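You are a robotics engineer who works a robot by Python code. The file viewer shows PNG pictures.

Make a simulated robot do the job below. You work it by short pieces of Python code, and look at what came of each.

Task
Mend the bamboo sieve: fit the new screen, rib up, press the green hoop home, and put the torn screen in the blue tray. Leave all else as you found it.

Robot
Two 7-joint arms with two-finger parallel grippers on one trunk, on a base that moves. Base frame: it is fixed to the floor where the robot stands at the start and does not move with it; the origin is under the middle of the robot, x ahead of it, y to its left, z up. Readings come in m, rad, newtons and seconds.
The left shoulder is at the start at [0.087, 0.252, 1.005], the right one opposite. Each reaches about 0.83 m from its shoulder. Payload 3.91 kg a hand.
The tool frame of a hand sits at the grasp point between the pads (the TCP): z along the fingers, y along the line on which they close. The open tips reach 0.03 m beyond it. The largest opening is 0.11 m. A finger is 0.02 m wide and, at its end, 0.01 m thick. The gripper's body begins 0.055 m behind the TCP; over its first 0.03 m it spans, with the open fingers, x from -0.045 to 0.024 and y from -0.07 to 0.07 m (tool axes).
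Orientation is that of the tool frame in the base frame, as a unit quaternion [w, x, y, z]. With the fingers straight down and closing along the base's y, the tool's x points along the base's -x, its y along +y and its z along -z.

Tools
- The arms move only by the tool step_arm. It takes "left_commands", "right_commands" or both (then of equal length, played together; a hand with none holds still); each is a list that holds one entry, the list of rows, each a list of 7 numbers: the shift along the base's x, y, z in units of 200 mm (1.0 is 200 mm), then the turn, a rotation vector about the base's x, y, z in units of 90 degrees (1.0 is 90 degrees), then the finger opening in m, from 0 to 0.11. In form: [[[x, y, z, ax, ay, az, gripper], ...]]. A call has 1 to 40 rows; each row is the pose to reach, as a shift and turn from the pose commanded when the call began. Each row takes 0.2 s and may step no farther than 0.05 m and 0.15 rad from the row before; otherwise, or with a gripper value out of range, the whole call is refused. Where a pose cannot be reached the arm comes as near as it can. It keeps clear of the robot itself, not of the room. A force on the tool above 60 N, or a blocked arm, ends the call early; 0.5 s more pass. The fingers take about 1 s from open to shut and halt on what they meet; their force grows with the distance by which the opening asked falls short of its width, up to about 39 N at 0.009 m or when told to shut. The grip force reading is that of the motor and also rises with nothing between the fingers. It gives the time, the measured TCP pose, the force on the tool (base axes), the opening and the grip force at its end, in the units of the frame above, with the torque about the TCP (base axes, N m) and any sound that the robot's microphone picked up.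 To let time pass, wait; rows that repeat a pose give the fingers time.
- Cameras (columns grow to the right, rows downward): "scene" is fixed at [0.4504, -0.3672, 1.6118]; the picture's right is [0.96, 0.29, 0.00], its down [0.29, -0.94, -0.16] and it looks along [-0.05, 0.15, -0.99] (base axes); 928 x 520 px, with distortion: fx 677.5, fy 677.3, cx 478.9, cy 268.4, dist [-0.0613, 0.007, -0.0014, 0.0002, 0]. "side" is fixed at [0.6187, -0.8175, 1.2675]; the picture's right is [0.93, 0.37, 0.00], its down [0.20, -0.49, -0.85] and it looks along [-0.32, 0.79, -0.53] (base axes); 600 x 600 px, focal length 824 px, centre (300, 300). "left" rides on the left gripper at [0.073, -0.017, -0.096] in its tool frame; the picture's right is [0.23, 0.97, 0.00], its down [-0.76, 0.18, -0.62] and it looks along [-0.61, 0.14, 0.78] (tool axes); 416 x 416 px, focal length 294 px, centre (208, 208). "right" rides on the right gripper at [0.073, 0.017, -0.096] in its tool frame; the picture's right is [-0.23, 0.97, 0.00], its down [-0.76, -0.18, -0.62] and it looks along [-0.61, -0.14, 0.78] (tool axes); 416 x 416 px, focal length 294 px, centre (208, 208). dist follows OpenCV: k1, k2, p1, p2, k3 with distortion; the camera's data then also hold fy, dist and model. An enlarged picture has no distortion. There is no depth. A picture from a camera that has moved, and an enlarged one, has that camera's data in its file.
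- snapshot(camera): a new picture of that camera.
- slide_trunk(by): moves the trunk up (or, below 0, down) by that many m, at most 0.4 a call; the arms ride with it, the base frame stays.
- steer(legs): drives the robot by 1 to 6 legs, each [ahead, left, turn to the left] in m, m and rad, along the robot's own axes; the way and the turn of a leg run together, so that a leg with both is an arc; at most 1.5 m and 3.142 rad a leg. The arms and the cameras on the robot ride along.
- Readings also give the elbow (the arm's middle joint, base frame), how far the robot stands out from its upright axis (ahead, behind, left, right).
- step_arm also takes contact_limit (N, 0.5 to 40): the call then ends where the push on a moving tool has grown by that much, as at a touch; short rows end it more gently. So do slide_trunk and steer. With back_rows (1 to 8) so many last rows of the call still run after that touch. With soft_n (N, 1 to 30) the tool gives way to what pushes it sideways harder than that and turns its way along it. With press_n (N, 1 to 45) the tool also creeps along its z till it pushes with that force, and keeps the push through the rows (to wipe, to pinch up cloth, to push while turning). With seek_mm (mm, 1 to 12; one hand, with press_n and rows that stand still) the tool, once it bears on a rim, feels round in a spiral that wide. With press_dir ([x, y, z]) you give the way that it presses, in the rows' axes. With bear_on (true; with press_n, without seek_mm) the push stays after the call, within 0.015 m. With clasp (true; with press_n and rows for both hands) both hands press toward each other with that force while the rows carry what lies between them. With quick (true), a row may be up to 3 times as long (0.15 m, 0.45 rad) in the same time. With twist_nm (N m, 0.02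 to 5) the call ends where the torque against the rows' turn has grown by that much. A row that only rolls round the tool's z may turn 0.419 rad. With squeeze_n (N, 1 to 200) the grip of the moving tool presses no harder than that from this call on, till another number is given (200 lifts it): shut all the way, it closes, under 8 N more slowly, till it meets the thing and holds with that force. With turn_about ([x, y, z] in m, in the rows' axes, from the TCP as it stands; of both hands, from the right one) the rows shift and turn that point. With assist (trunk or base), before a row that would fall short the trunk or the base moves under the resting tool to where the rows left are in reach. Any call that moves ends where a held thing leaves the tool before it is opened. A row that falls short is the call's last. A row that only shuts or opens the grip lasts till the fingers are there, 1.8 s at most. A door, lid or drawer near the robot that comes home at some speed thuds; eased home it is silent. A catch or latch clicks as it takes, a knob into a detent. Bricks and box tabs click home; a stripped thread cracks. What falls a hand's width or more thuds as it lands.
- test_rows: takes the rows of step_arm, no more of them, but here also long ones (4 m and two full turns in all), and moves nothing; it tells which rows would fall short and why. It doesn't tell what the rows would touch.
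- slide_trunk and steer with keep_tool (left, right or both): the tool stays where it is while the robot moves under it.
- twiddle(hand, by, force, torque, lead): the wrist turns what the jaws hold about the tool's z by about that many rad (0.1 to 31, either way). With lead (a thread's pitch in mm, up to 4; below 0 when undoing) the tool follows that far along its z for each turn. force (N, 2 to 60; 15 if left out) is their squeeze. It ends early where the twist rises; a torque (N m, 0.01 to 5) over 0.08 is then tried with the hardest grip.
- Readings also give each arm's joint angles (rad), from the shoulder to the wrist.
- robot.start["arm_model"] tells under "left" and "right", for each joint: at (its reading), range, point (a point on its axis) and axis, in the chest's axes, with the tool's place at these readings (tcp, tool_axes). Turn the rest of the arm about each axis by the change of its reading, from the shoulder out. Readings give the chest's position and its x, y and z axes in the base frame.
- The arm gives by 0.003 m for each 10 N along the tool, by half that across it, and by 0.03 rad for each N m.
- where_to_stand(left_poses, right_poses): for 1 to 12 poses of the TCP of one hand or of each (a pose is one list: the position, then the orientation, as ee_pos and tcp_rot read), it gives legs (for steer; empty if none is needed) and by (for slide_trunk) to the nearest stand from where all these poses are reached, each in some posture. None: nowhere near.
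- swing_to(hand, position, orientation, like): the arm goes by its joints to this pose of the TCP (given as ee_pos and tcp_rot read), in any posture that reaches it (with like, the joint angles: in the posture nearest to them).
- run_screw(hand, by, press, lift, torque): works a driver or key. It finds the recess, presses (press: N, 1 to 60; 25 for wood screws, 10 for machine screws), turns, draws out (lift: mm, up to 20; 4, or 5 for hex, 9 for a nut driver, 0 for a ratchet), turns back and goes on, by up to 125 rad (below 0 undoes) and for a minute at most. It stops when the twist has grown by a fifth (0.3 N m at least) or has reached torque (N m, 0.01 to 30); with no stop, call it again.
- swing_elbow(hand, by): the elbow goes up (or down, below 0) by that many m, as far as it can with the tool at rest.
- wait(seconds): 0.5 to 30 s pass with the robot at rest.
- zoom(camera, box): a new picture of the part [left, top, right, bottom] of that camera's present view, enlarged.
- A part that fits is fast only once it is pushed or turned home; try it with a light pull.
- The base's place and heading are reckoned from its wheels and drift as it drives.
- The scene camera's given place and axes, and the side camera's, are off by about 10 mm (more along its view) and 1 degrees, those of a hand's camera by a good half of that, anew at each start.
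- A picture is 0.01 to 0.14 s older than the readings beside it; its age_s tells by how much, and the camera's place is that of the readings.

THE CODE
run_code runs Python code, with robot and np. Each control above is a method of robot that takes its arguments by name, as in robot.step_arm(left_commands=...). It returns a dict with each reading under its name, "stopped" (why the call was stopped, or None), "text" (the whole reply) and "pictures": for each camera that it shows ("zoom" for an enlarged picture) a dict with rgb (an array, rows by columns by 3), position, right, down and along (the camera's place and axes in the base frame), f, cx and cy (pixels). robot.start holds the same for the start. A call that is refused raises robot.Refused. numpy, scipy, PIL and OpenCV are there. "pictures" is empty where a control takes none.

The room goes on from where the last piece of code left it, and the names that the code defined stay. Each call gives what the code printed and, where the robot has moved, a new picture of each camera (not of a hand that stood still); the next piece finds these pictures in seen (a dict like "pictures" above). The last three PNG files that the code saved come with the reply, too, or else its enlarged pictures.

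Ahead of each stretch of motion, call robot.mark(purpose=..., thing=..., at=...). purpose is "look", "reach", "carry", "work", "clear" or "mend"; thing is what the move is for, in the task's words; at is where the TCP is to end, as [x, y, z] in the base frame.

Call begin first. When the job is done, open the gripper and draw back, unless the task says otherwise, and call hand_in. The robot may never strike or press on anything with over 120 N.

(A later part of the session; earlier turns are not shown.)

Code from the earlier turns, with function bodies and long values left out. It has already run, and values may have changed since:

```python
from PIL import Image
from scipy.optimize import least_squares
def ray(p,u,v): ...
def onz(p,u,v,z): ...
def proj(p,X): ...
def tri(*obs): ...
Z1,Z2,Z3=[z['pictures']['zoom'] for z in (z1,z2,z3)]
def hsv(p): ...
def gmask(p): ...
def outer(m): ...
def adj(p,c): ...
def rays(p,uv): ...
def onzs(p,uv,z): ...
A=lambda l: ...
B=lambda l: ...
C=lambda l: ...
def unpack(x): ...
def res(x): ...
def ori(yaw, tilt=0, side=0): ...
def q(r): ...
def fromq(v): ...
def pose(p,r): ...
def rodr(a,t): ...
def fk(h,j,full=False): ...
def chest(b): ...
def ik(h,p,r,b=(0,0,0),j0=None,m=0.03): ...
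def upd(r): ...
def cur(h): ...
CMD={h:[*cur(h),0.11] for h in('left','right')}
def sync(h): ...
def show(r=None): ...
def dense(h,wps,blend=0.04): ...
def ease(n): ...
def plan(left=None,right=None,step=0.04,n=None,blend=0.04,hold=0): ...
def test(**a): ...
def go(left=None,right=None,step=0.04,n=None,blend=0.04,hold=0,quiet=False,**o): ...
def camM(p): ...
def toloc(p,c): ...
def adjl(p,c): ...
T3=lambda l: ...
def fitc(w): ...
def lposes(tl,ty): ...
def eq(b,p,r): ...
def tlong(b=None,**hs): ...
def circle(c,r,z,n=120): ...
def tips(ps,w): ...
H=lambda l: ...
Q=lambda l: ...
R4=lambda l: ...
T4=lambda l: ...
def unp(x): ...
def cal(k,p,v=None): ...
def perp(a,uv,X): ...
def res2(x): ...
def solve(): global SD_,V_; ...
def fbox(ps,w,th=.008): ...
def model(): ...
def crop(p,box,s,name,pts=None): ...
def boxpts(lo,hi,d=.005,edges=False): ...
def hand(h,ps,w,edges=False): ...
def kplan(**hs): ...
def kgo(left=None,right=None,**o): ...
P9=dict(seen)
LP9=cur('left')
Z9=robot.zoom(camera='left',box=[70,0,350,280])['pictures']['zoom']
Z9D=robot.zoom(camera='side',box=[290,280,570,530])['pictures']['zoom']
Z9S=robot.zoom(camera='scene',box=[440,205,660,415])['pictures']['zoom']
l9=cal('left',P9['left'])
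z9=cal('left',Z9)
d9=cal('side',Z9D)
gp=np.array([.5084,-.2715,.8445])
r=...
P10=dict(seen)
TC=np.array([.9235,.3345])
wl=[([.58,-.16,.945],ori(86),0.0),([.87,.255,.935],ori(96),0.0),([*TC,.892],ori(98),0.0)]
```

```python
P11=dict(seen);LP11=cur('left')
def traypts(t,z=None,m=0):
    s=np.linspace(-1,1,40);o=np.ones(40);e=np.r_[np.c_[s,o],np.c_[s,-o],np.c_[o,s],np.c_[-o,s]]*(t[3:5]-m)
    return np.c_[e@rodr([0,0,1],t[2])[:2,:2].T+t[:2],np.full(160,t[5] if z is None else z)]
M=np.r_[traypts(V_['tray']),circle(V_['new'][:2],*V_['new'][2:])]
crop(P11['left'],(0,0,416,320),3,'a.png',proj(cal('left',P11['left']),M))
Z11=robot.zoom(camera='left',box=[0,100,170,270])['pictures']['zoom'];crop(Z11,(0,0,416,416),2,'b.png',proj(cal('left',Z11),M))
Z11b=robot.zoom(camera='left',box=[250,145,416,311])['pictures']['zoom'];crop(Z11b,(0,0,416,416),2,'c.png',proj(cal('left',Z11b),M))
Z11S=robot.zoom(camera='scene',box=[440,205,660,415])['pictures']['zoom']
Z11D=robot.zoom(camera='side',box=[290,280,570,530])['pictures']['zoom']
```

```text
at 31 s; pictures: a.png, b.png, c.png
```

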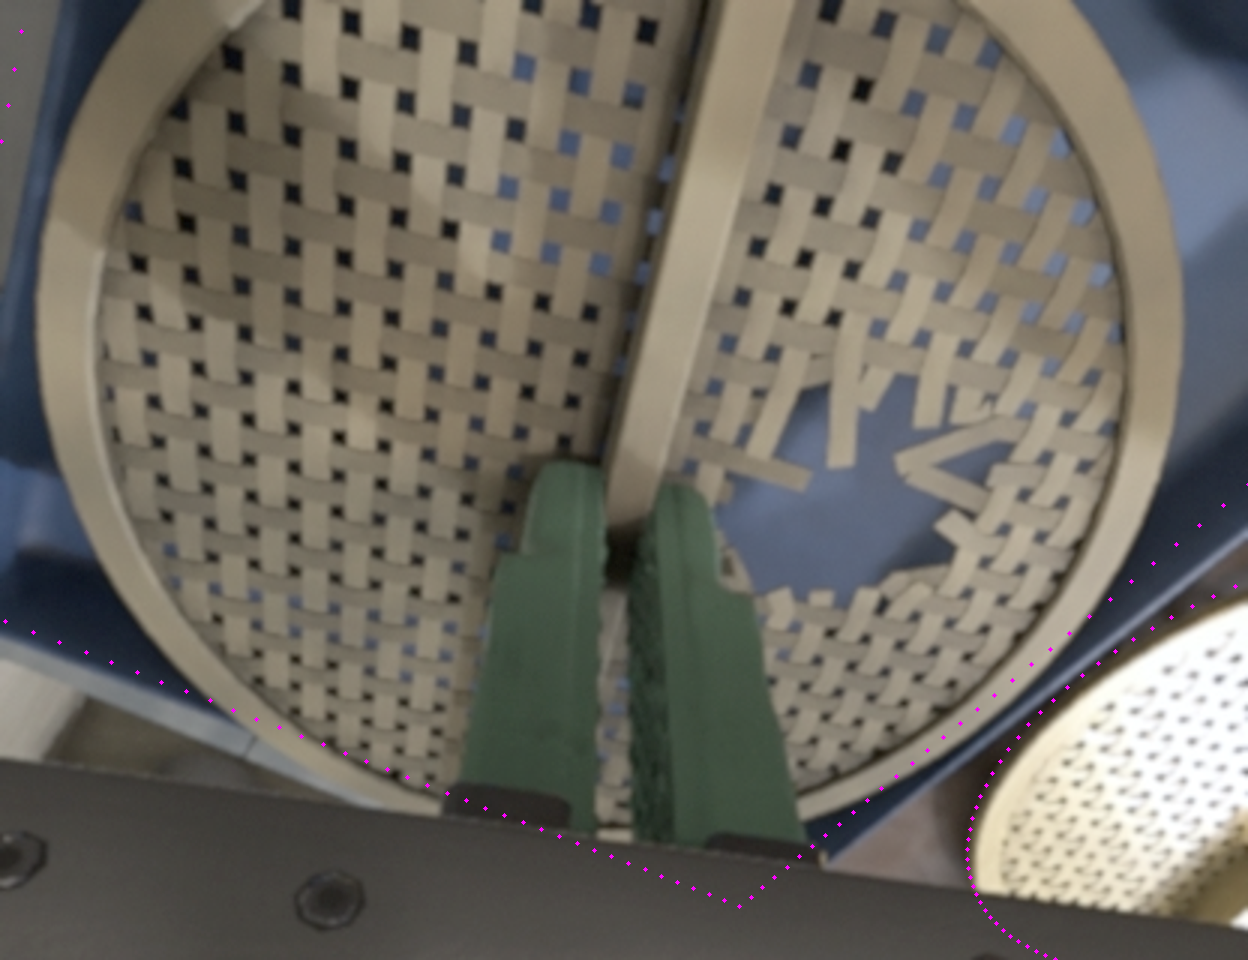

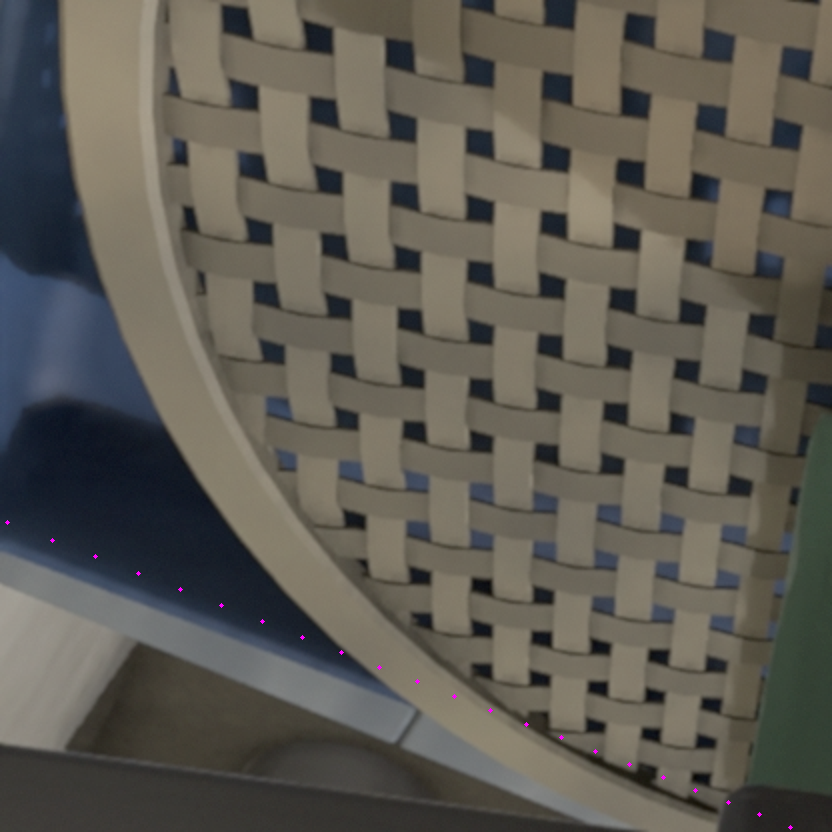

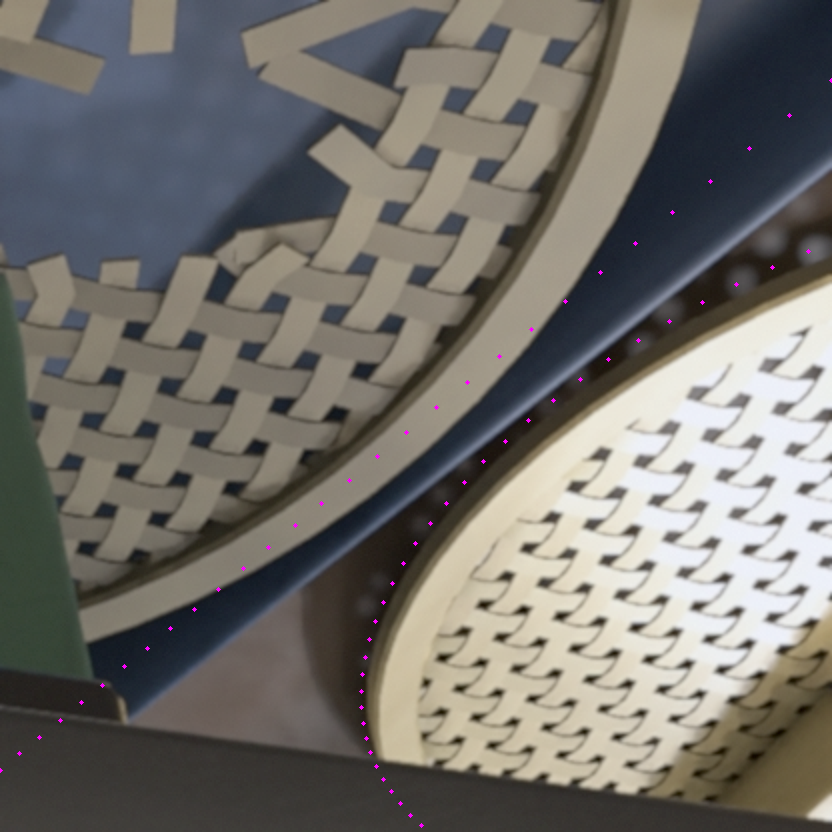

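```python
l=cal('left',P11['left']);t=V_['tray'];Rz=rodr([0,0,1],t[2])[:2,:2]
for z in(.834,.838):
    print(z)
    print('+x',(onzs(l,C([(57,5),(30,150),(3,300)]),z)[:,:2]-t[:2])@Rz)
    print('-x',(onzs(cal('left',Z11b),H([(830,165),(500,440),(140,722)]),z)[:,:2]-t[:2])@Rz)
    print('+y',(onzs(cal('left',Z11),H([(2,548),(200,624),(385,694)]),z)[:,:2]-t[:2])@Rz)
def fit3(obs,R_,x0,prior=None):
    # circle with tilt: x=(cx,cy,cz,sx,sy)
    def f(x):
        n=np.array([-x[3],-x[4],1.]);r=[]
        for p,uv in obs:
            o,d=rays(p,uv);w=o+d*(((x[:3]-o)@n)/(d@n))[:,None];r+=list(np.linalg.norm(w-x[:3],axis=1)-R_)
        return np.r_[r,x[3:]*(prior or .002)]
    s=least_squares(f,np.r_[x0,0,0]);return s.x,np.abs(s.fun).max().round(4)
x,e=fit3([(l,C([(143,3),(85,100),(50,200),(37,310),(52,440),(100,570),(180,675),(290,765),(380,806),(830,815),(960,745),(1090,625),(1160,480),(1184,340),(1170,200),(1125,85),(1077,3)]))],.0935,LP11[0]-[0,0,.036]);print(x,e,x[:3]-LP11[0])
```

```text
0.834
+x [[ 0.1059 -0.0144]
 [ 0.1056  0.0074]
 [ 0.1052  0.0345]]
-x [[-0.1204 -0.0515]
 [-0.1222  0.0023]
 [-0.1217  0.0801]]
+y [[0.0926 0.1144]
 [0.0664 0.1145]
 [0.0397 0.1143]]
0.838
+x [[ 0.1042 -0.0157]
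 [ 0.104   0.0056]
 [ 0.1036  0.0319]]
-x [[-0.1161 -0.0519]
 [-0.118   0.0006]
 [-0.1174  0.0763]]
+y [[0.0913 0.1098]
 [0.0658 0.1099]
 [0.0398 0.1097]]
[ 0.9233  0.3384  0.8561  0.0023 -0.0035] 0.0008 [-0.0002  0.0023 -0.0351]
at 31 s; pictures: none, as the robot has not moved
```

```python
robot.mark(purpose='carry',thing='torn screen',at=[.916,.3335,.849])
r=kgo(left=[(2,[.9165,.3335,.879],None,0.0),(4,[.916,.3335,.861],None,0.0)])
r=go(left=[([.916,.3335,.842],None,0.0)],n=6,contact_limit=3)
```

```text
left max step 0.011 0.0
t 31.7 stopped None
  left [0.9154, 0.3332, 0.8589] rot err [-0.003 -0.     0.003] F [0.4, -0.2, 0.8] T [0.0, -0.01, 0.01] w 0.0067 39.1 j [ 2.38  0.98 -1.81  0.76 -1.44  1.6  -1.23]
  right [0.3838, -0.555, 0.9231] rot err [-0.006  0.002  0.002] F [-0.9, -0.3, -1.1] T [-0.02, 0.0, 0.02] w 0.0037 38.5 j [-0.16  1.95  0.92  1.83  1.85 -1.6   0.19]
  | left joints allow a turn about the tool's z of: [1.745, -4.189]
  | robot x, y, heading: [0.1304, 0.026, -0.433]
t 33.0 stopped stopped in row 4 (left hand): the force on the tool changed by as much as was asked; the commanded pose now lies on the row's line, as far along as the tool got
  left [0.9173, 0.3336, 0.8537] rot err [-0.003 -0.     0.003] F [0.4, -0.4, 0.2] T [0.01, -0.04, 0.0] w 0.0067 38.4 j [ 2.37  0.98 -1.81  0.76 -1.44  1.58 -1.23]
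  right [0.3836, -0.5551, 0.923] rot err [-0.006  0.002  0.002] F [-0.1, -0.7, 0.1] T [-0.04, -0.01, -0.03] w 0.0037 39.4 j [-0.16  1.95  0.92  1.83  1.85 -1.6   0.19]
  | left joints allow a turn about the tool's z of: [1.745, -4.189]
  | robot x, y, heading: [0.1304, 0.026, -0.433]
  | stopped in row 4 (left hand): the force on the tool changed by as much as was asked; the commanded pose now lies on the row's line, as far along as the tool got
at 33 s; pictures: scene, left, side
```

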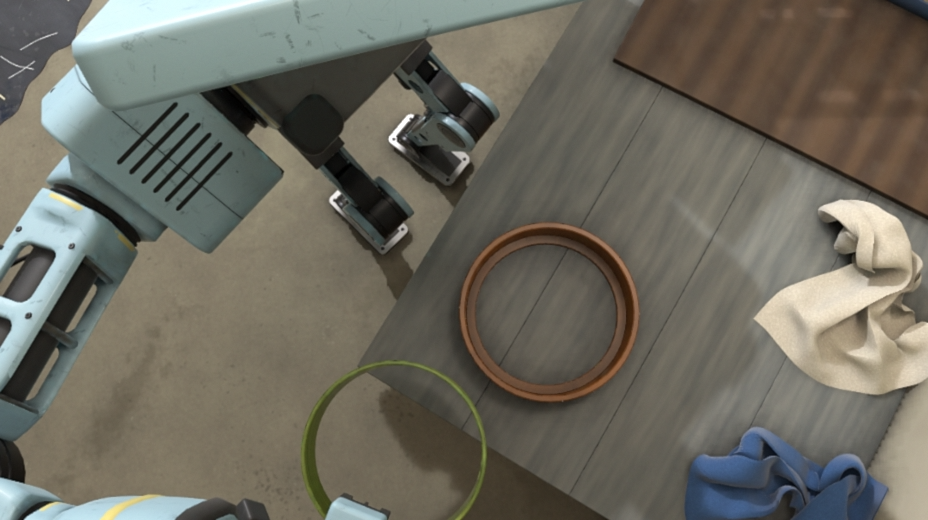

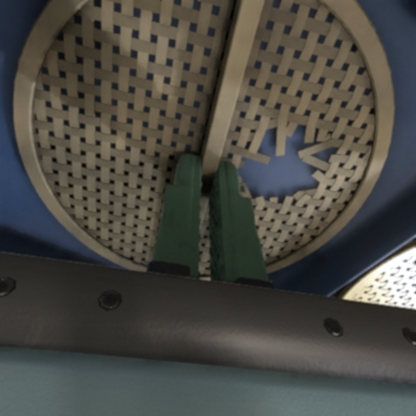

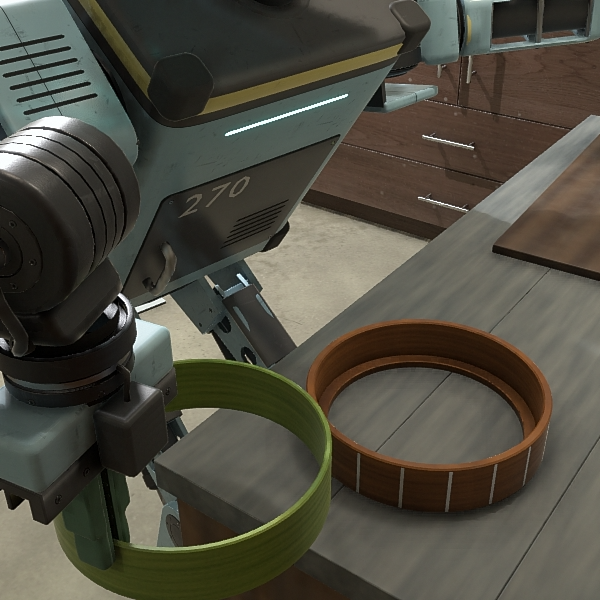

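```python
robot.mark(purpose='clear',thing='torn screen',at=[.91,.335,.9])
r=go(left=[(None,None,.028)],n=1,quiet=True)
robot.mark(purpose='reach',thing='new screen',at=[.692,.381,.855])
wl=[([.912,.335,.915],None,.028),([.72,.375,.915],None,.028),([.692,.381,.895],ori(98.3),.028)]
r=go(left=wl)
P12=robot.snapshot(camera='left')['pictures'];LP12=cur('left')
crop(P12['left'],(0,0,416,300),3,'a.png')
Z12=robot.zoom(camera='left',box=[70,0,350,280])['pictures']['zoom'];Image.fromarray(Z12['rgb']).resize((832,832),Image.BICUBIC).save('b.png')
```

```text
t 36.0 stopped None
  left [0.689, 0.3801, 0.8932] rot err [-0.004 -0.002 -0.002] F [-0.2, 0.2, -0.9] T [0.03, -0.01, -0.02] w 0.0276 0.0 j [ 2.58  1.73 -1.66  1.91 -1.53  1.87 -0.8 ]
  right [0.3838, -0.5552, 0.923] rot err [-0.006  0.002  0.   ] F [0.2, 0.6, -0.9] T [-0.04, -0.04, -0.03] w 0.0037 38.4 j [-0.16  1.95  0.92  1.83  1.85 -1.6   0.19]
  | left joints allow a turn about the tool's z of: [2.094, -3.665]
  | robot x, y, heading: [0.1304, 0.026, -0.433]
at 36 s; pictures: scene, left, side, a.png, b.png
```

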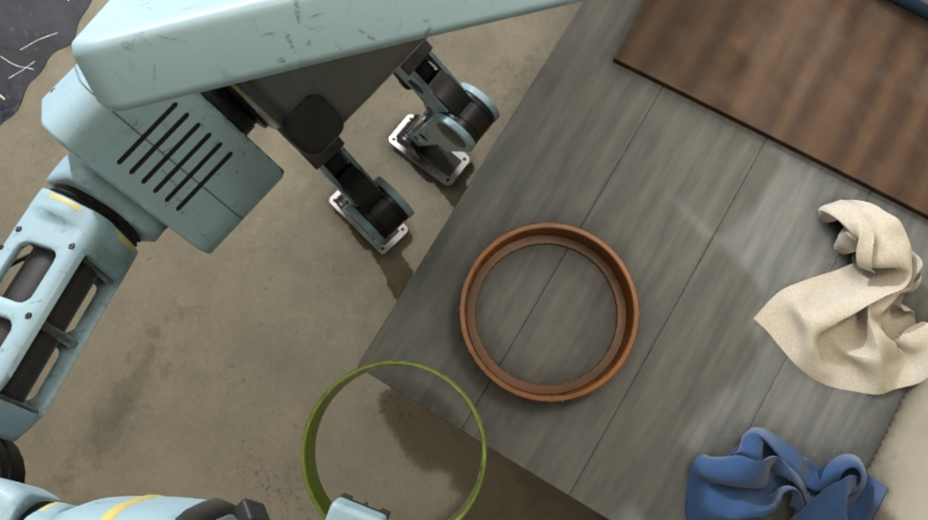

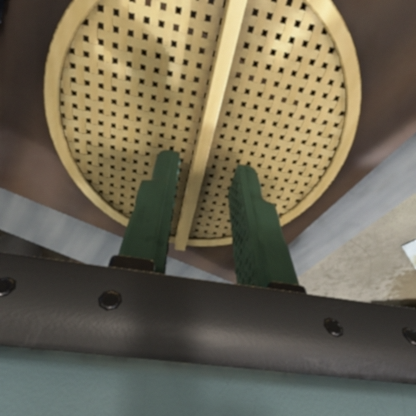

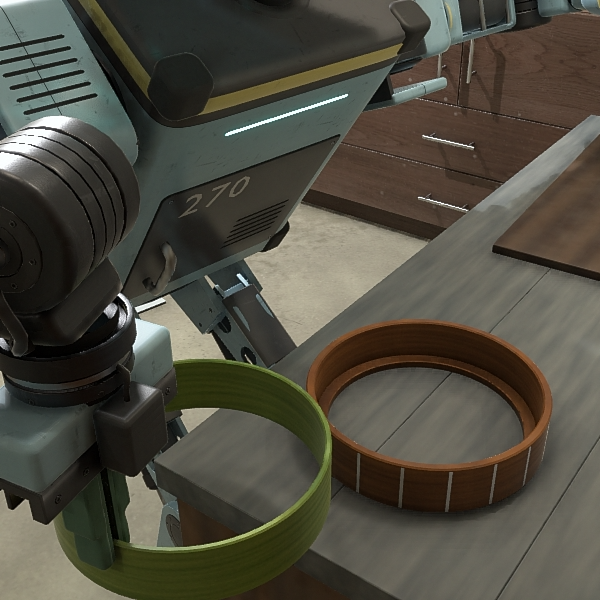

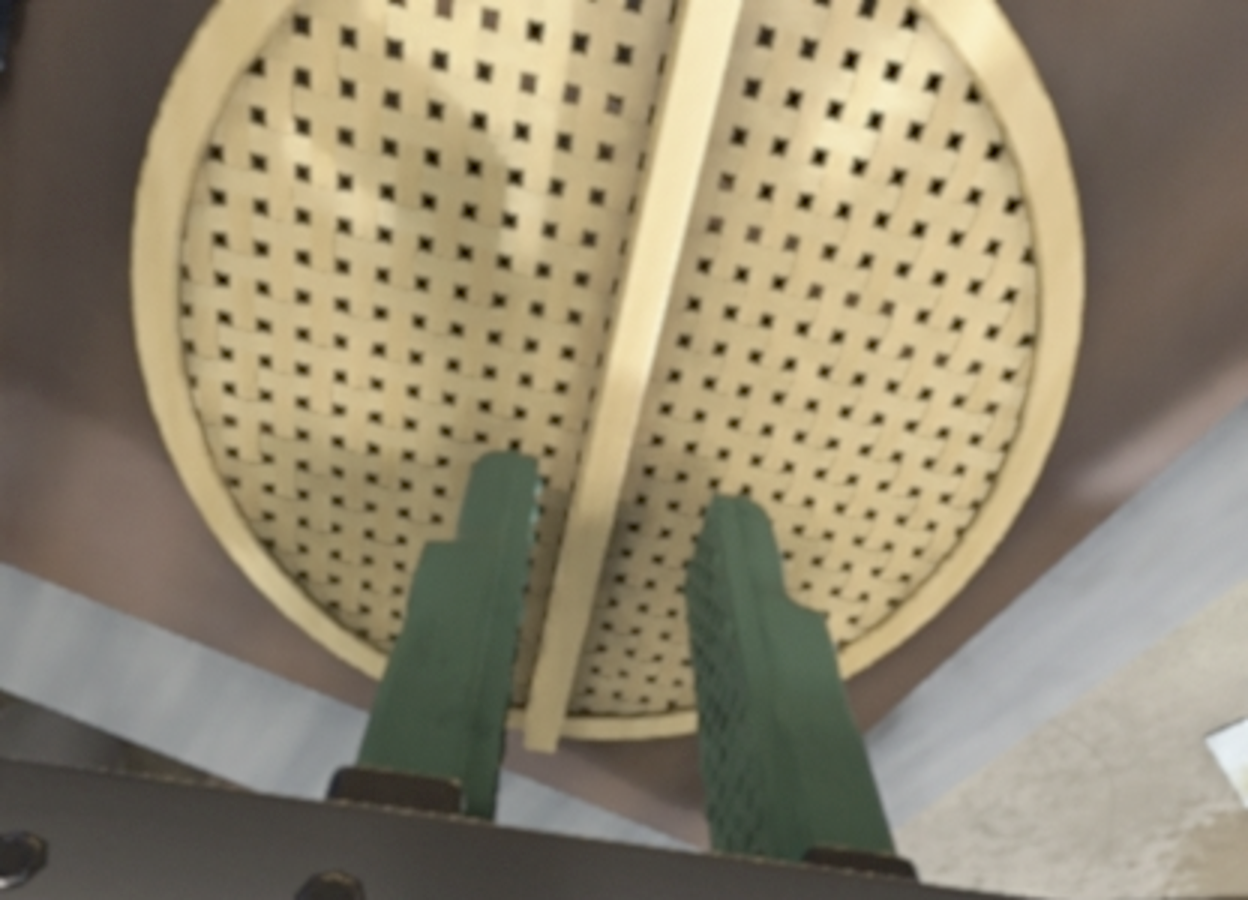

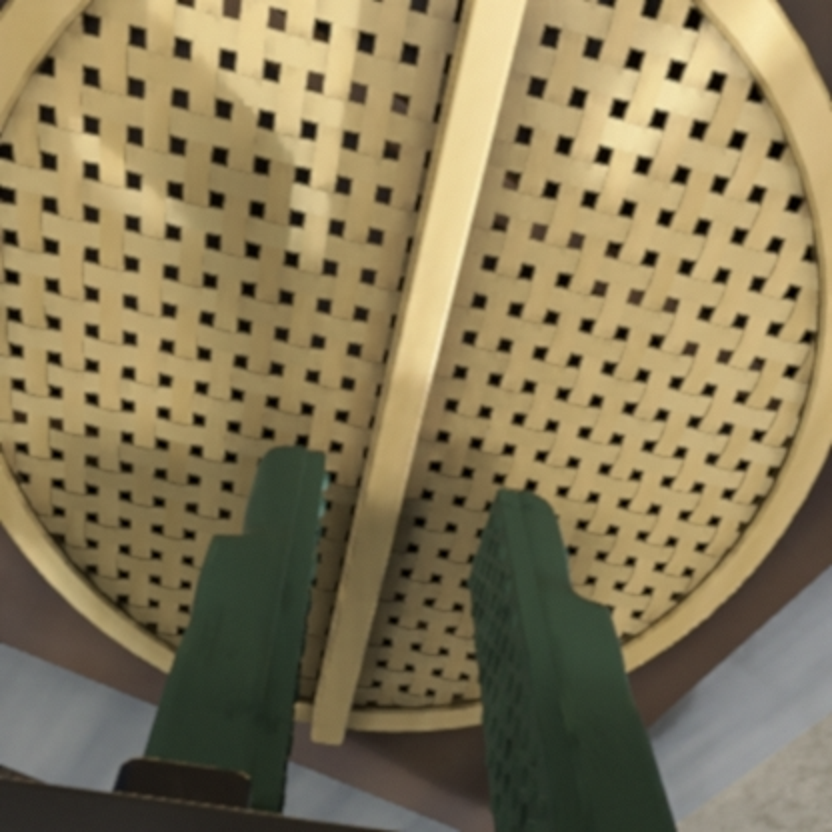

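```python
l=cal('left',P12['left'])
pn=C([(215,3),(160,110),(132,270),(150,405),(220,540),(300,625),(380,679),(620,741),(860,670),(1010,530),(1070,390),(1085,270),(1060,120),(1000,4)])
po=C([(205,5),(150,125),(131,260),(150,400),(220,540),(370,668),(620,735),(860,667),(1010,530),(1075,380),(1088,260),(1065,115),(1010,8)])
for pr in(.002,10):
    xn,e=fit3([(l,pn)],.0935,[.69,.38,.822],pr);xo,e2=fit3([(l9,po)],.0935,[.508,-.27,.81],pr)
    print(xn,e,LP12[1].inv().apply(xn[:3]-LP12[0]));print(xo,e2,LP9[1].inv().apply(xo[:3]-LP9[0]))
rb=onzs(cal('left',Z12),H([(499,5),(410,340),(326,741)]),.835);d=rb[2]-rb[0];d/=np.linalg.norm(d);print(rb,np.degrees(np.arctan2(d[1],d[0])),rb[2]-d*.088)
def omask(p):
    h=hsv(p);return ((h[...,0]<18)&(h[...,1]>85)).astype(np.uint8)
for z_,nm in((Z1,'start'),(Z9S,'9'),(Z11S,'now')):
    o=outer(omask(z_));w_=onzs(cal('scene',z_),o,.8415);k=(np.linalg.norm(w_[:,:2]-[.507,-.27],axis=1)>.098)&(w_[:,1]>-.3);print(nm,fitc(w_[k]))
M=np.r_[circle([.508,-.2705],.1023,.8415),circle([.508,-.2705],.095,.808),circle([.508,-.2705],.095,.8415)]
crop(Z11D,(0,70,600,550),2,'a.png',proj(cal('side',Z11D),M));crop(Z11S,(220,20,700,500),2,'b.png',proj(cal('scene',Z11S),M))
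```

```text
[ 0.692   0.3803  0.8214  0.0003 -0.002 ] 0.0005 [-0.0001 -0.0029  0.0718]
[ 0.5084 -0.2702  0.81   -0.0032 -0.0208] 0.0006 [ 0.0016 -0.0017  0.0708]
[ 0.692   0.3802  0.8213 -0.     -0.    ] 0.0006 [-0.     -0.0029  0.0719]
[ 0.5083 -0.2711  0.8095 -0.     -0.    ] 0.0008 [ 0.0026 -0.0017  0.0713]
[[0.702  0.3088 0.835 ]
 [0.6967 0.3602 0.835 ]
 [0.6805 0.4643 0.835 ]] 97.8564634082057 [0.6926 0.3772 0.835 ]
start (array([ 0.5052, -0.2684,  0.1024]), np.float64(0.0007))
9 (array([ 0.5078, -0.2709,  0.1024]), np.float64(0.0042))
now (array([ 0.5078, -0.2706,  0.1025]), np.float64(0.0004))
at 36 s; pictures: a.png, b.png
```

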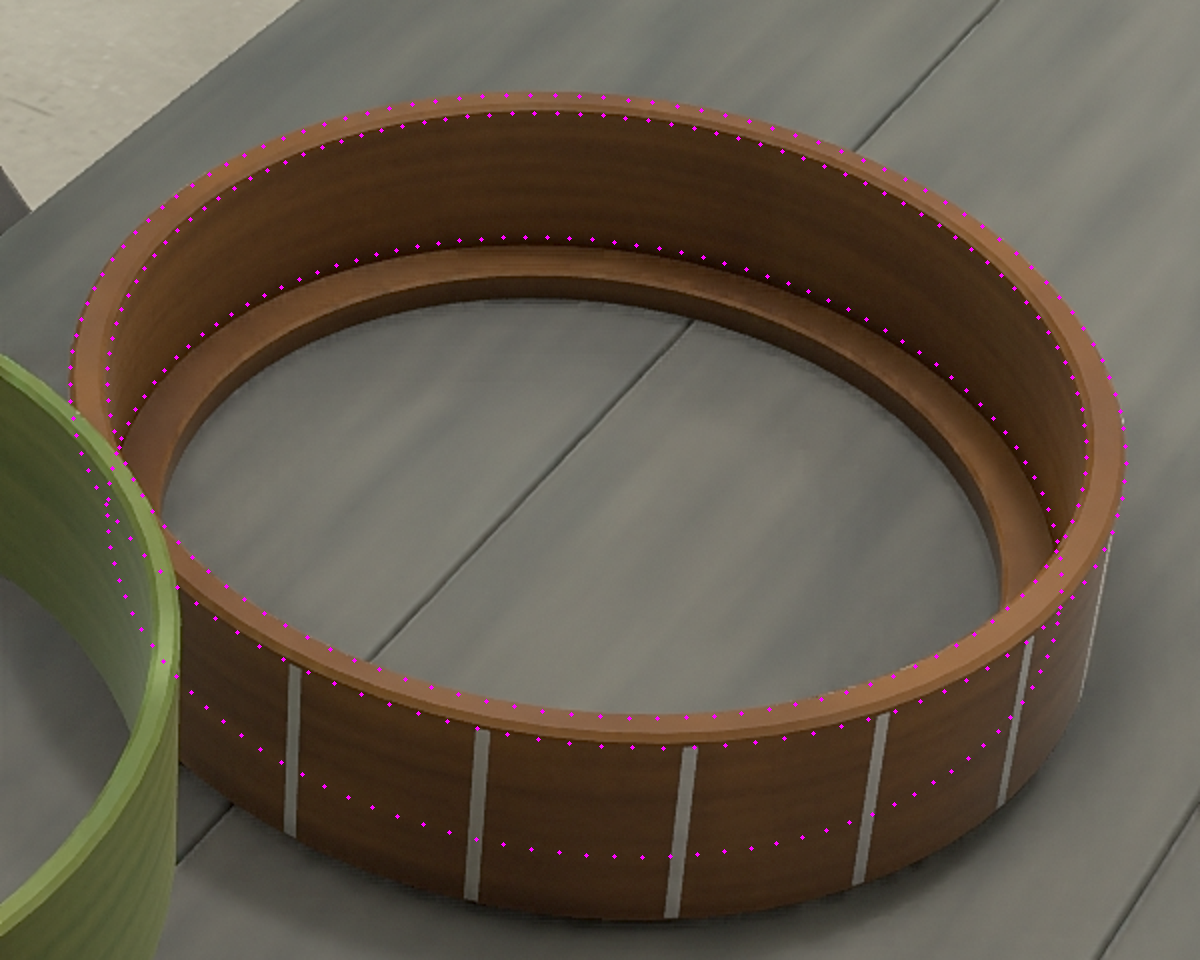

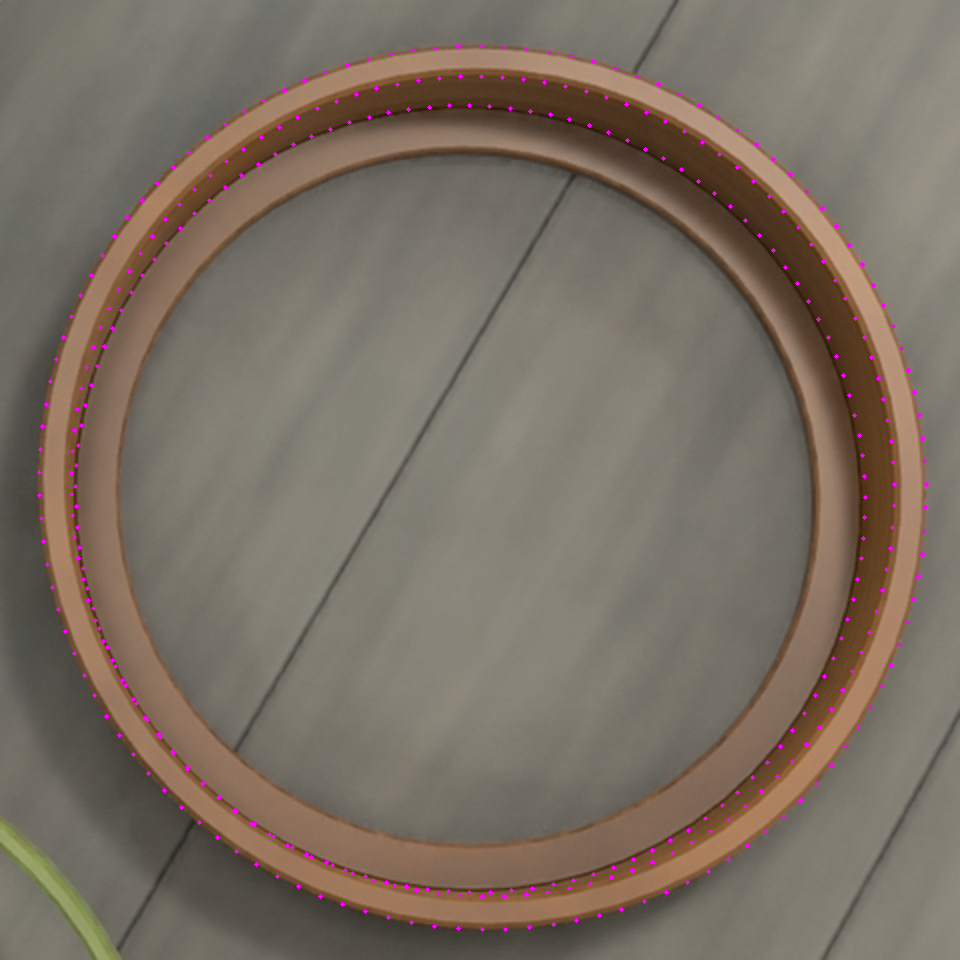

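```python
CMD['left'][0]=np.array([.6898,.3803,.8935])
gp=np.array([.692,.3795,.8568])
r=kgo(left=[(4,gp,ori(98),.022)])
if abs(r['left_ft_force'][2])<3:
    r=go(left=[(None,None,0.0)],n=1,hold=1)
    LG2=cur('left')
    if .004<r['left_width']<.01:
        FC=np.array([.5078,-.2706])
        robot.mark(purpose='carry',thing='new screen',at=[*map(float,FC),.845])
        wl=[(gp+[-.003,-.005,.075],None,0.0),([.525,-.215,.925],ori(88),0.0),([*FC,.897],ori(86),0.0)]
        if 'every' in test(left=wl,step=.046):
            r=go(left=wl,step=.046)
            Z13D=robot.zoom(camera='side',box=[290,280,570,530])['pictures']['zoom']
            Z13S=robot.zoom(camera='scene',box=[440,205,660,415])['pictures']['zoom']
```

```text
left max step 0.013 0.002
t 37.1 stopped None
  left [0.693, 0.3805, 0.8595] rot err [-0.003 -0.     0.003] F [0.2, 0.3, -0.3] T [0.02, -0.02, 0.06] w 0.0229 0.1 j [ 2.51  1.74 -1.71  1.92 -1.56  1.76 -0.81]
  right [0.3837, -0.5551, 0.9231] rot err [-0.006  0.002  0.002] F [-0.3, 0.0, -0.5] T [-0.05, 0.04, 0.02] w 0.0037 39.1 j [-0.16  1.96  0.92  1.83  1.85 -1.6   0.19]
  | left joints allow a turn about the tool's z of: [2.094, -3.665]
  | robot x, y, heading: [0.1304, 0.026, -0.433]
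t 38.1 stopped None
  left [0.693, 0.3806, 0.8596] rot err [-0.003 -0.     0.003] F [0.0, 0.6, -0.1] T [-0.02, -0.01, 0.0] w 0.0067 38.6 j [ 2.51  1.75 -1.7   1.92 -1.56  1.76 -0.81]
  right [0.3837, -0.5551, 0.9231] rot err [-0.006  0.002  0.002] F [0.2, -0.5, -0.2] T [-0.07, -0.02, 0.02] w 0.0037 38.9 j [-0.16  1.95  0.92  1.83  1.85 -1.6   0.19]
  | left_mean force: [-0.25, 0.08, 0.28]
  | right_mean force: [-0.12, -0.13, -0.48]
  | left joints allow a turn about the tool's z of: [2.094, -3.665]
  | robot x, y, heading: [0.1304, 0.026, -0.433]
19 rows: every row is in reach
t 42.4 stopped None
  left [0.5103, -0.2685, 0.9001] rot err [-0.003 -0.003  0.003] F [-0.2, 0.5, -0.6] T [-0.01, 0.0, 0.01] w 0.0066 38.7 j [ 2.45 -0.08 -1.62  1.38 -1.31  1.56  0.25]
  right [0.3838, -0.555, 0.9232] rot err [-0.006  0.002  0.002] F [-0.1, -0.1, 0.1] T [-0.07, 0.01, -0.01] w 0.0037 38.7 j [-0.16  1.96  0.92  1.83  1.85 -1.61  0.19]
  | left joints allow a turn about the tool's z of: [3.142, -2.967]
  | robot x, y, heading: [0.1304, 0.026, -0.433]
at 42 s; pictures: scene, left, side, 121_zoom.png, 122_zoom.png
```

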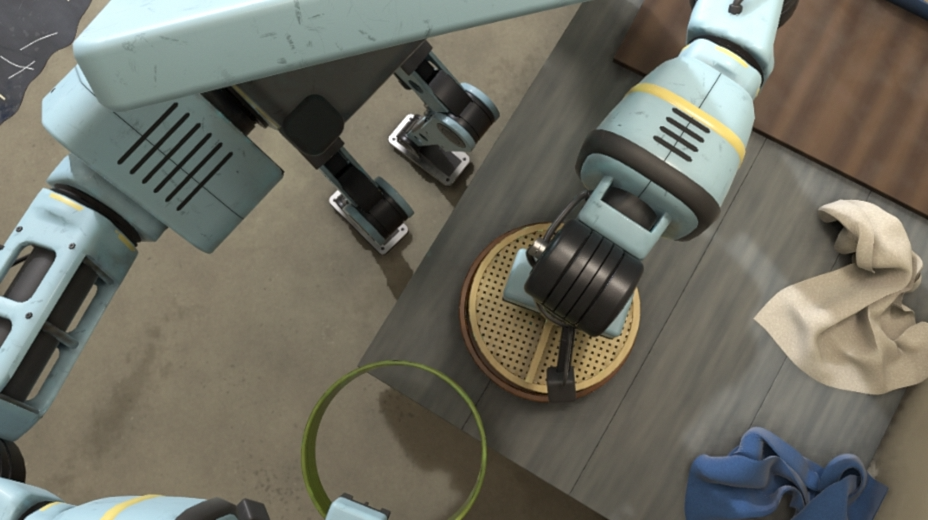

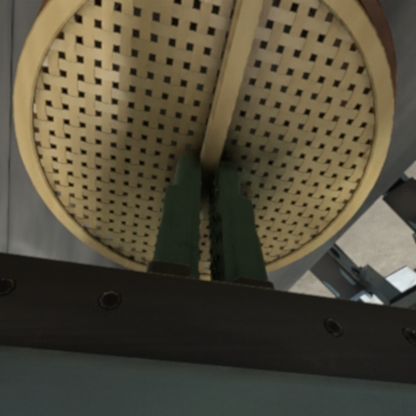

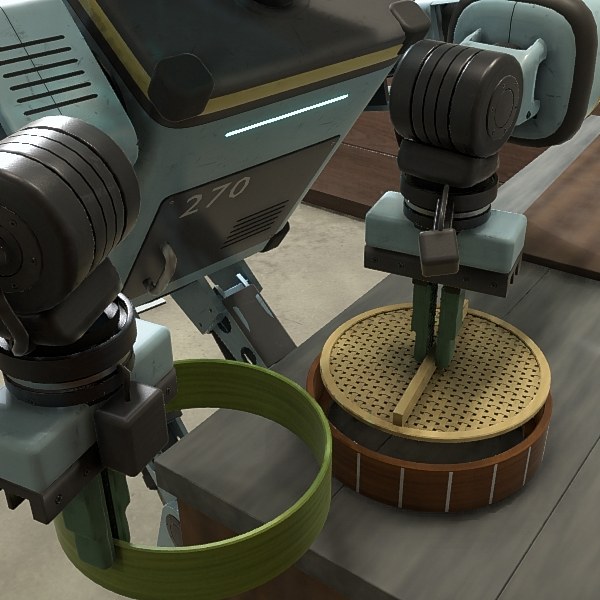

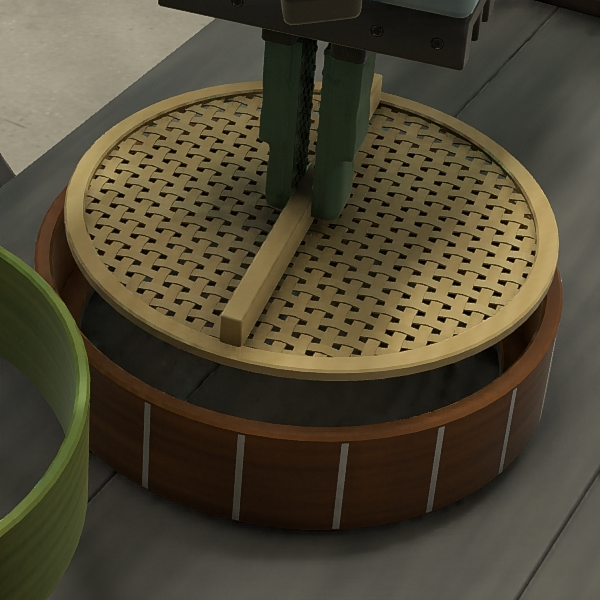

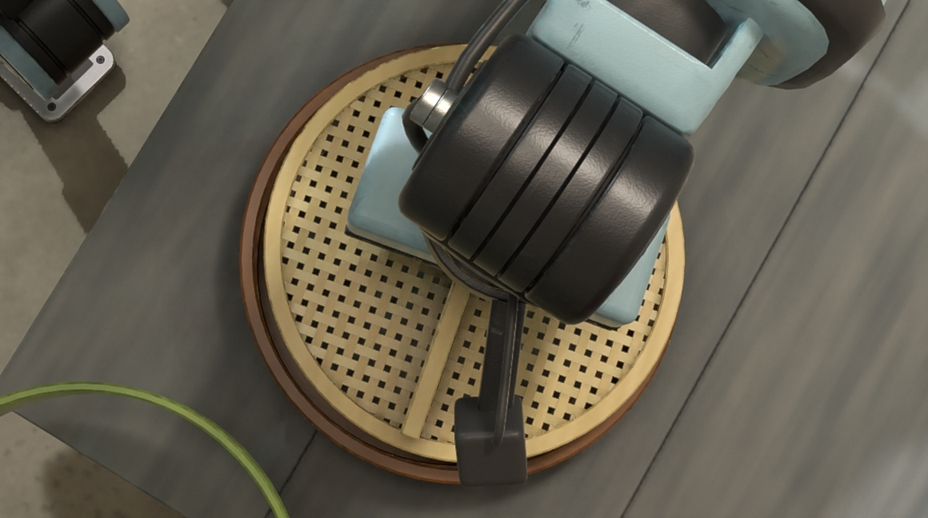

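```python
P13=dict(seen);LP13=cur('left')
from scipy.ndimage import map_coordinates,gaussian_filter
def edges(p,pc,x,R_,angs,span=.003,sign=-1,chan=None):
    im=p['rgb'].astype(float);g=gaussian_filter(im.mean(2) if chan is None else im@np.array(chan),.7);o=[]
    for a in np.radians(angs):
        rr=R_+np.linspace(-span,span,61);W=np.c_[x[0]+rr*np.cos(a),x[1]+rr*np.sin(a),x[2]+rr*(x[3]*np.cos(a)+x[4]*np.sin(a))]
        uv=proj(pc,W);v=map_coordinates(g,[uv[:,1],uv[:,0]],order=3);o.append(uv[np.argmax(sign*np.gradient(v))])
    return np.array(o)
x=np.array([.511,-.267,.864,0,0]);cs,cd=cal('scene',Z13S),cal('side',Z13D)
for it in range(3):
    es=edges(Z13S,cs,x,.0937,np.r_[115:275:10,310:400:10]);ed=edges(Z13D,cd,x,.0937,np.r_[20:80:8,125:185:8],span=.004)
    x,e=fit3([(cs,es),(cd,ed)],.0937,x[:3]);print(x,e,x[:3]-LP13[0])
crop(Z13S,(220,20,700,500),2,'a.png',es);crop(Z13D,(0,50,600,530),2,'b.png',np.r_[ed,proj(cd,circle(x[:2],.0937,x[2],60)[30:])])
```

```text
[ 0.511  -0.2676  0.8663  0.0054 -0.0116] 0.0017 [ 0.0007  0.0009 -0.0338]
[ 0.5109 -0.2676  0.8662  0.0058 -0.0109] 0.0014 [ 0.0006  0.0009 -0.0339]
[ 0.511  -0.2676  0.8662  0.0058 -0.011 ] 0.0014 [ 0.0007  0.0009 -0.0339]
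at 42 s; pictures: a.png, b.png
```

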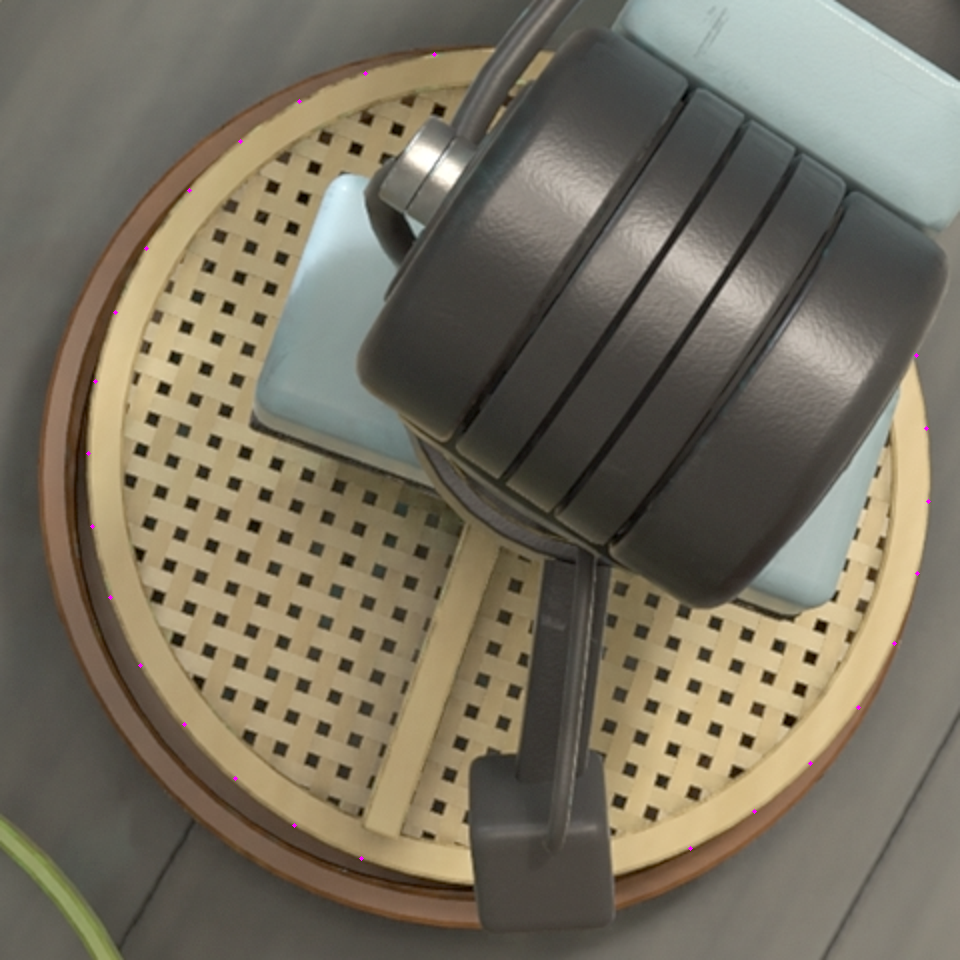

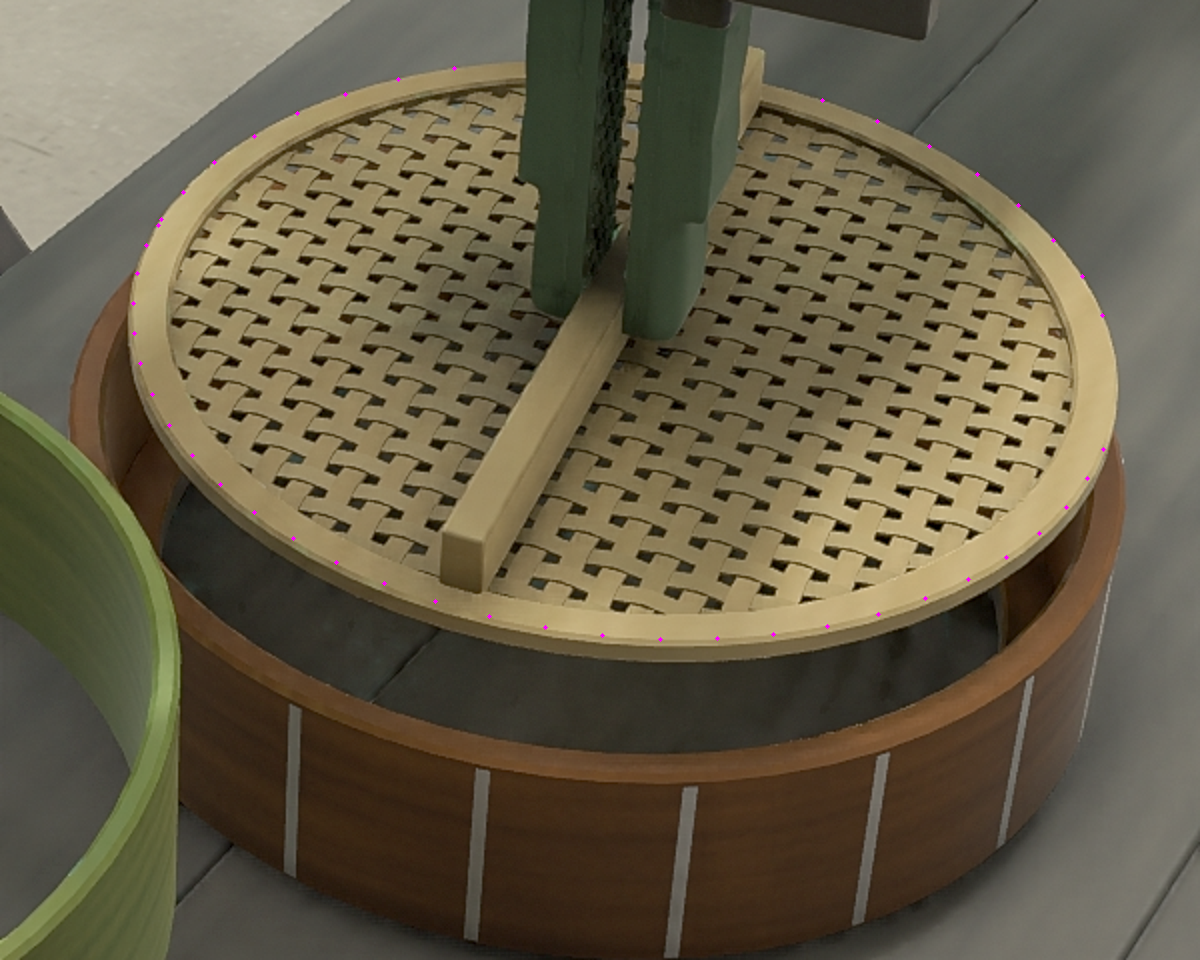

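```python
CMD['left'][0]=CMD['left'][0]+[.0015,.0013,.003]
tg=np.array([.5071,-.2715])
r=kgo(left=[(3,[*tg,.886],None,0.0)])
e=cur('left')[0][:2]-tg;print(e)
if np.linalg.norm(e)<.0025:
    t2=tg-e*.6
    r=go(left=[([*t2,.882],None,0.0),([*t2,.839],None,0.0)],n=8,contact_limit=3.5)
    Z14D=robot.zoom(camera='side',box=[290,280,570,530])['pictures']['zoom']
    Z14S=robot.zoom(camera='scene',box=[440,205,660,415])['pictures']['zoom']
```

```text
left max step 0.007 0.0
t 43.3 stopped None
  left [0.5079, -0.2715, 0.8853] rot err [-0.001 -0.001  0.003] F [0.5, 0.6, -1.0] T [-0.03, -0.01, 0.0] w 0.0066 39.3 j [ 2.43 -0.09 -1.63  1.38 -1.33  1.53  0.26]
  right [0.3837, -0.5551, 0.923] rot err [-0.006  0.002  0.002] F [-0.2, -0.3, -0.1] T [-0.07, 0.02, 0.0] w 0.0037 39.4 j [-0.16  1.95  0.92  1.83  1.85 -1.61  0.19]
  | left joints allow a turn about the tool's z of: [3.142, -2.793]
  | robot x, y, heading: [0.1304, 0.026, -0.433]
[0.0008 0.    ]
t 44.5 stopped stopped in row 3 (left hand): the force on the tool changed by as much as was asked; the commanded pose now lies on the row's line, as far along as the tool got
  left [0.5071, -0.2734, 0.8808] rot err [-0.003 -0.003  0.003] F [-0.2, 0.7, -0.2] T [-0.01, 0.01, 0.01] w 0.0067 39.1 j [ 2.42 -0.09 -1.64  1.39 -1.34  1.53  0.26]
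  right [0.3837, -0.5551, 0.9231] rot err [-0.006  0.002  0.002] F [0.3, -0.2, -0.3] T [-0.06, 0.02, 0.0] w 0.0037 39.1 j [-0.16  1.95  0.92  1.83  1.85 -1.61  0.19]
  | left joints allow a turn about the tool's z of: [3.142, -2.793]
  | robot x, y, heading: [0.1304, 0.026, -0.433]
  | stopped in row 3 (left hand): the force on the tool changed by as much as was asked; the commanded pose now lies on the row's line, as far along as the tool got
at 45 s; pictures: scene, left, side, 127_zoom.png, 128_zoom.png
```

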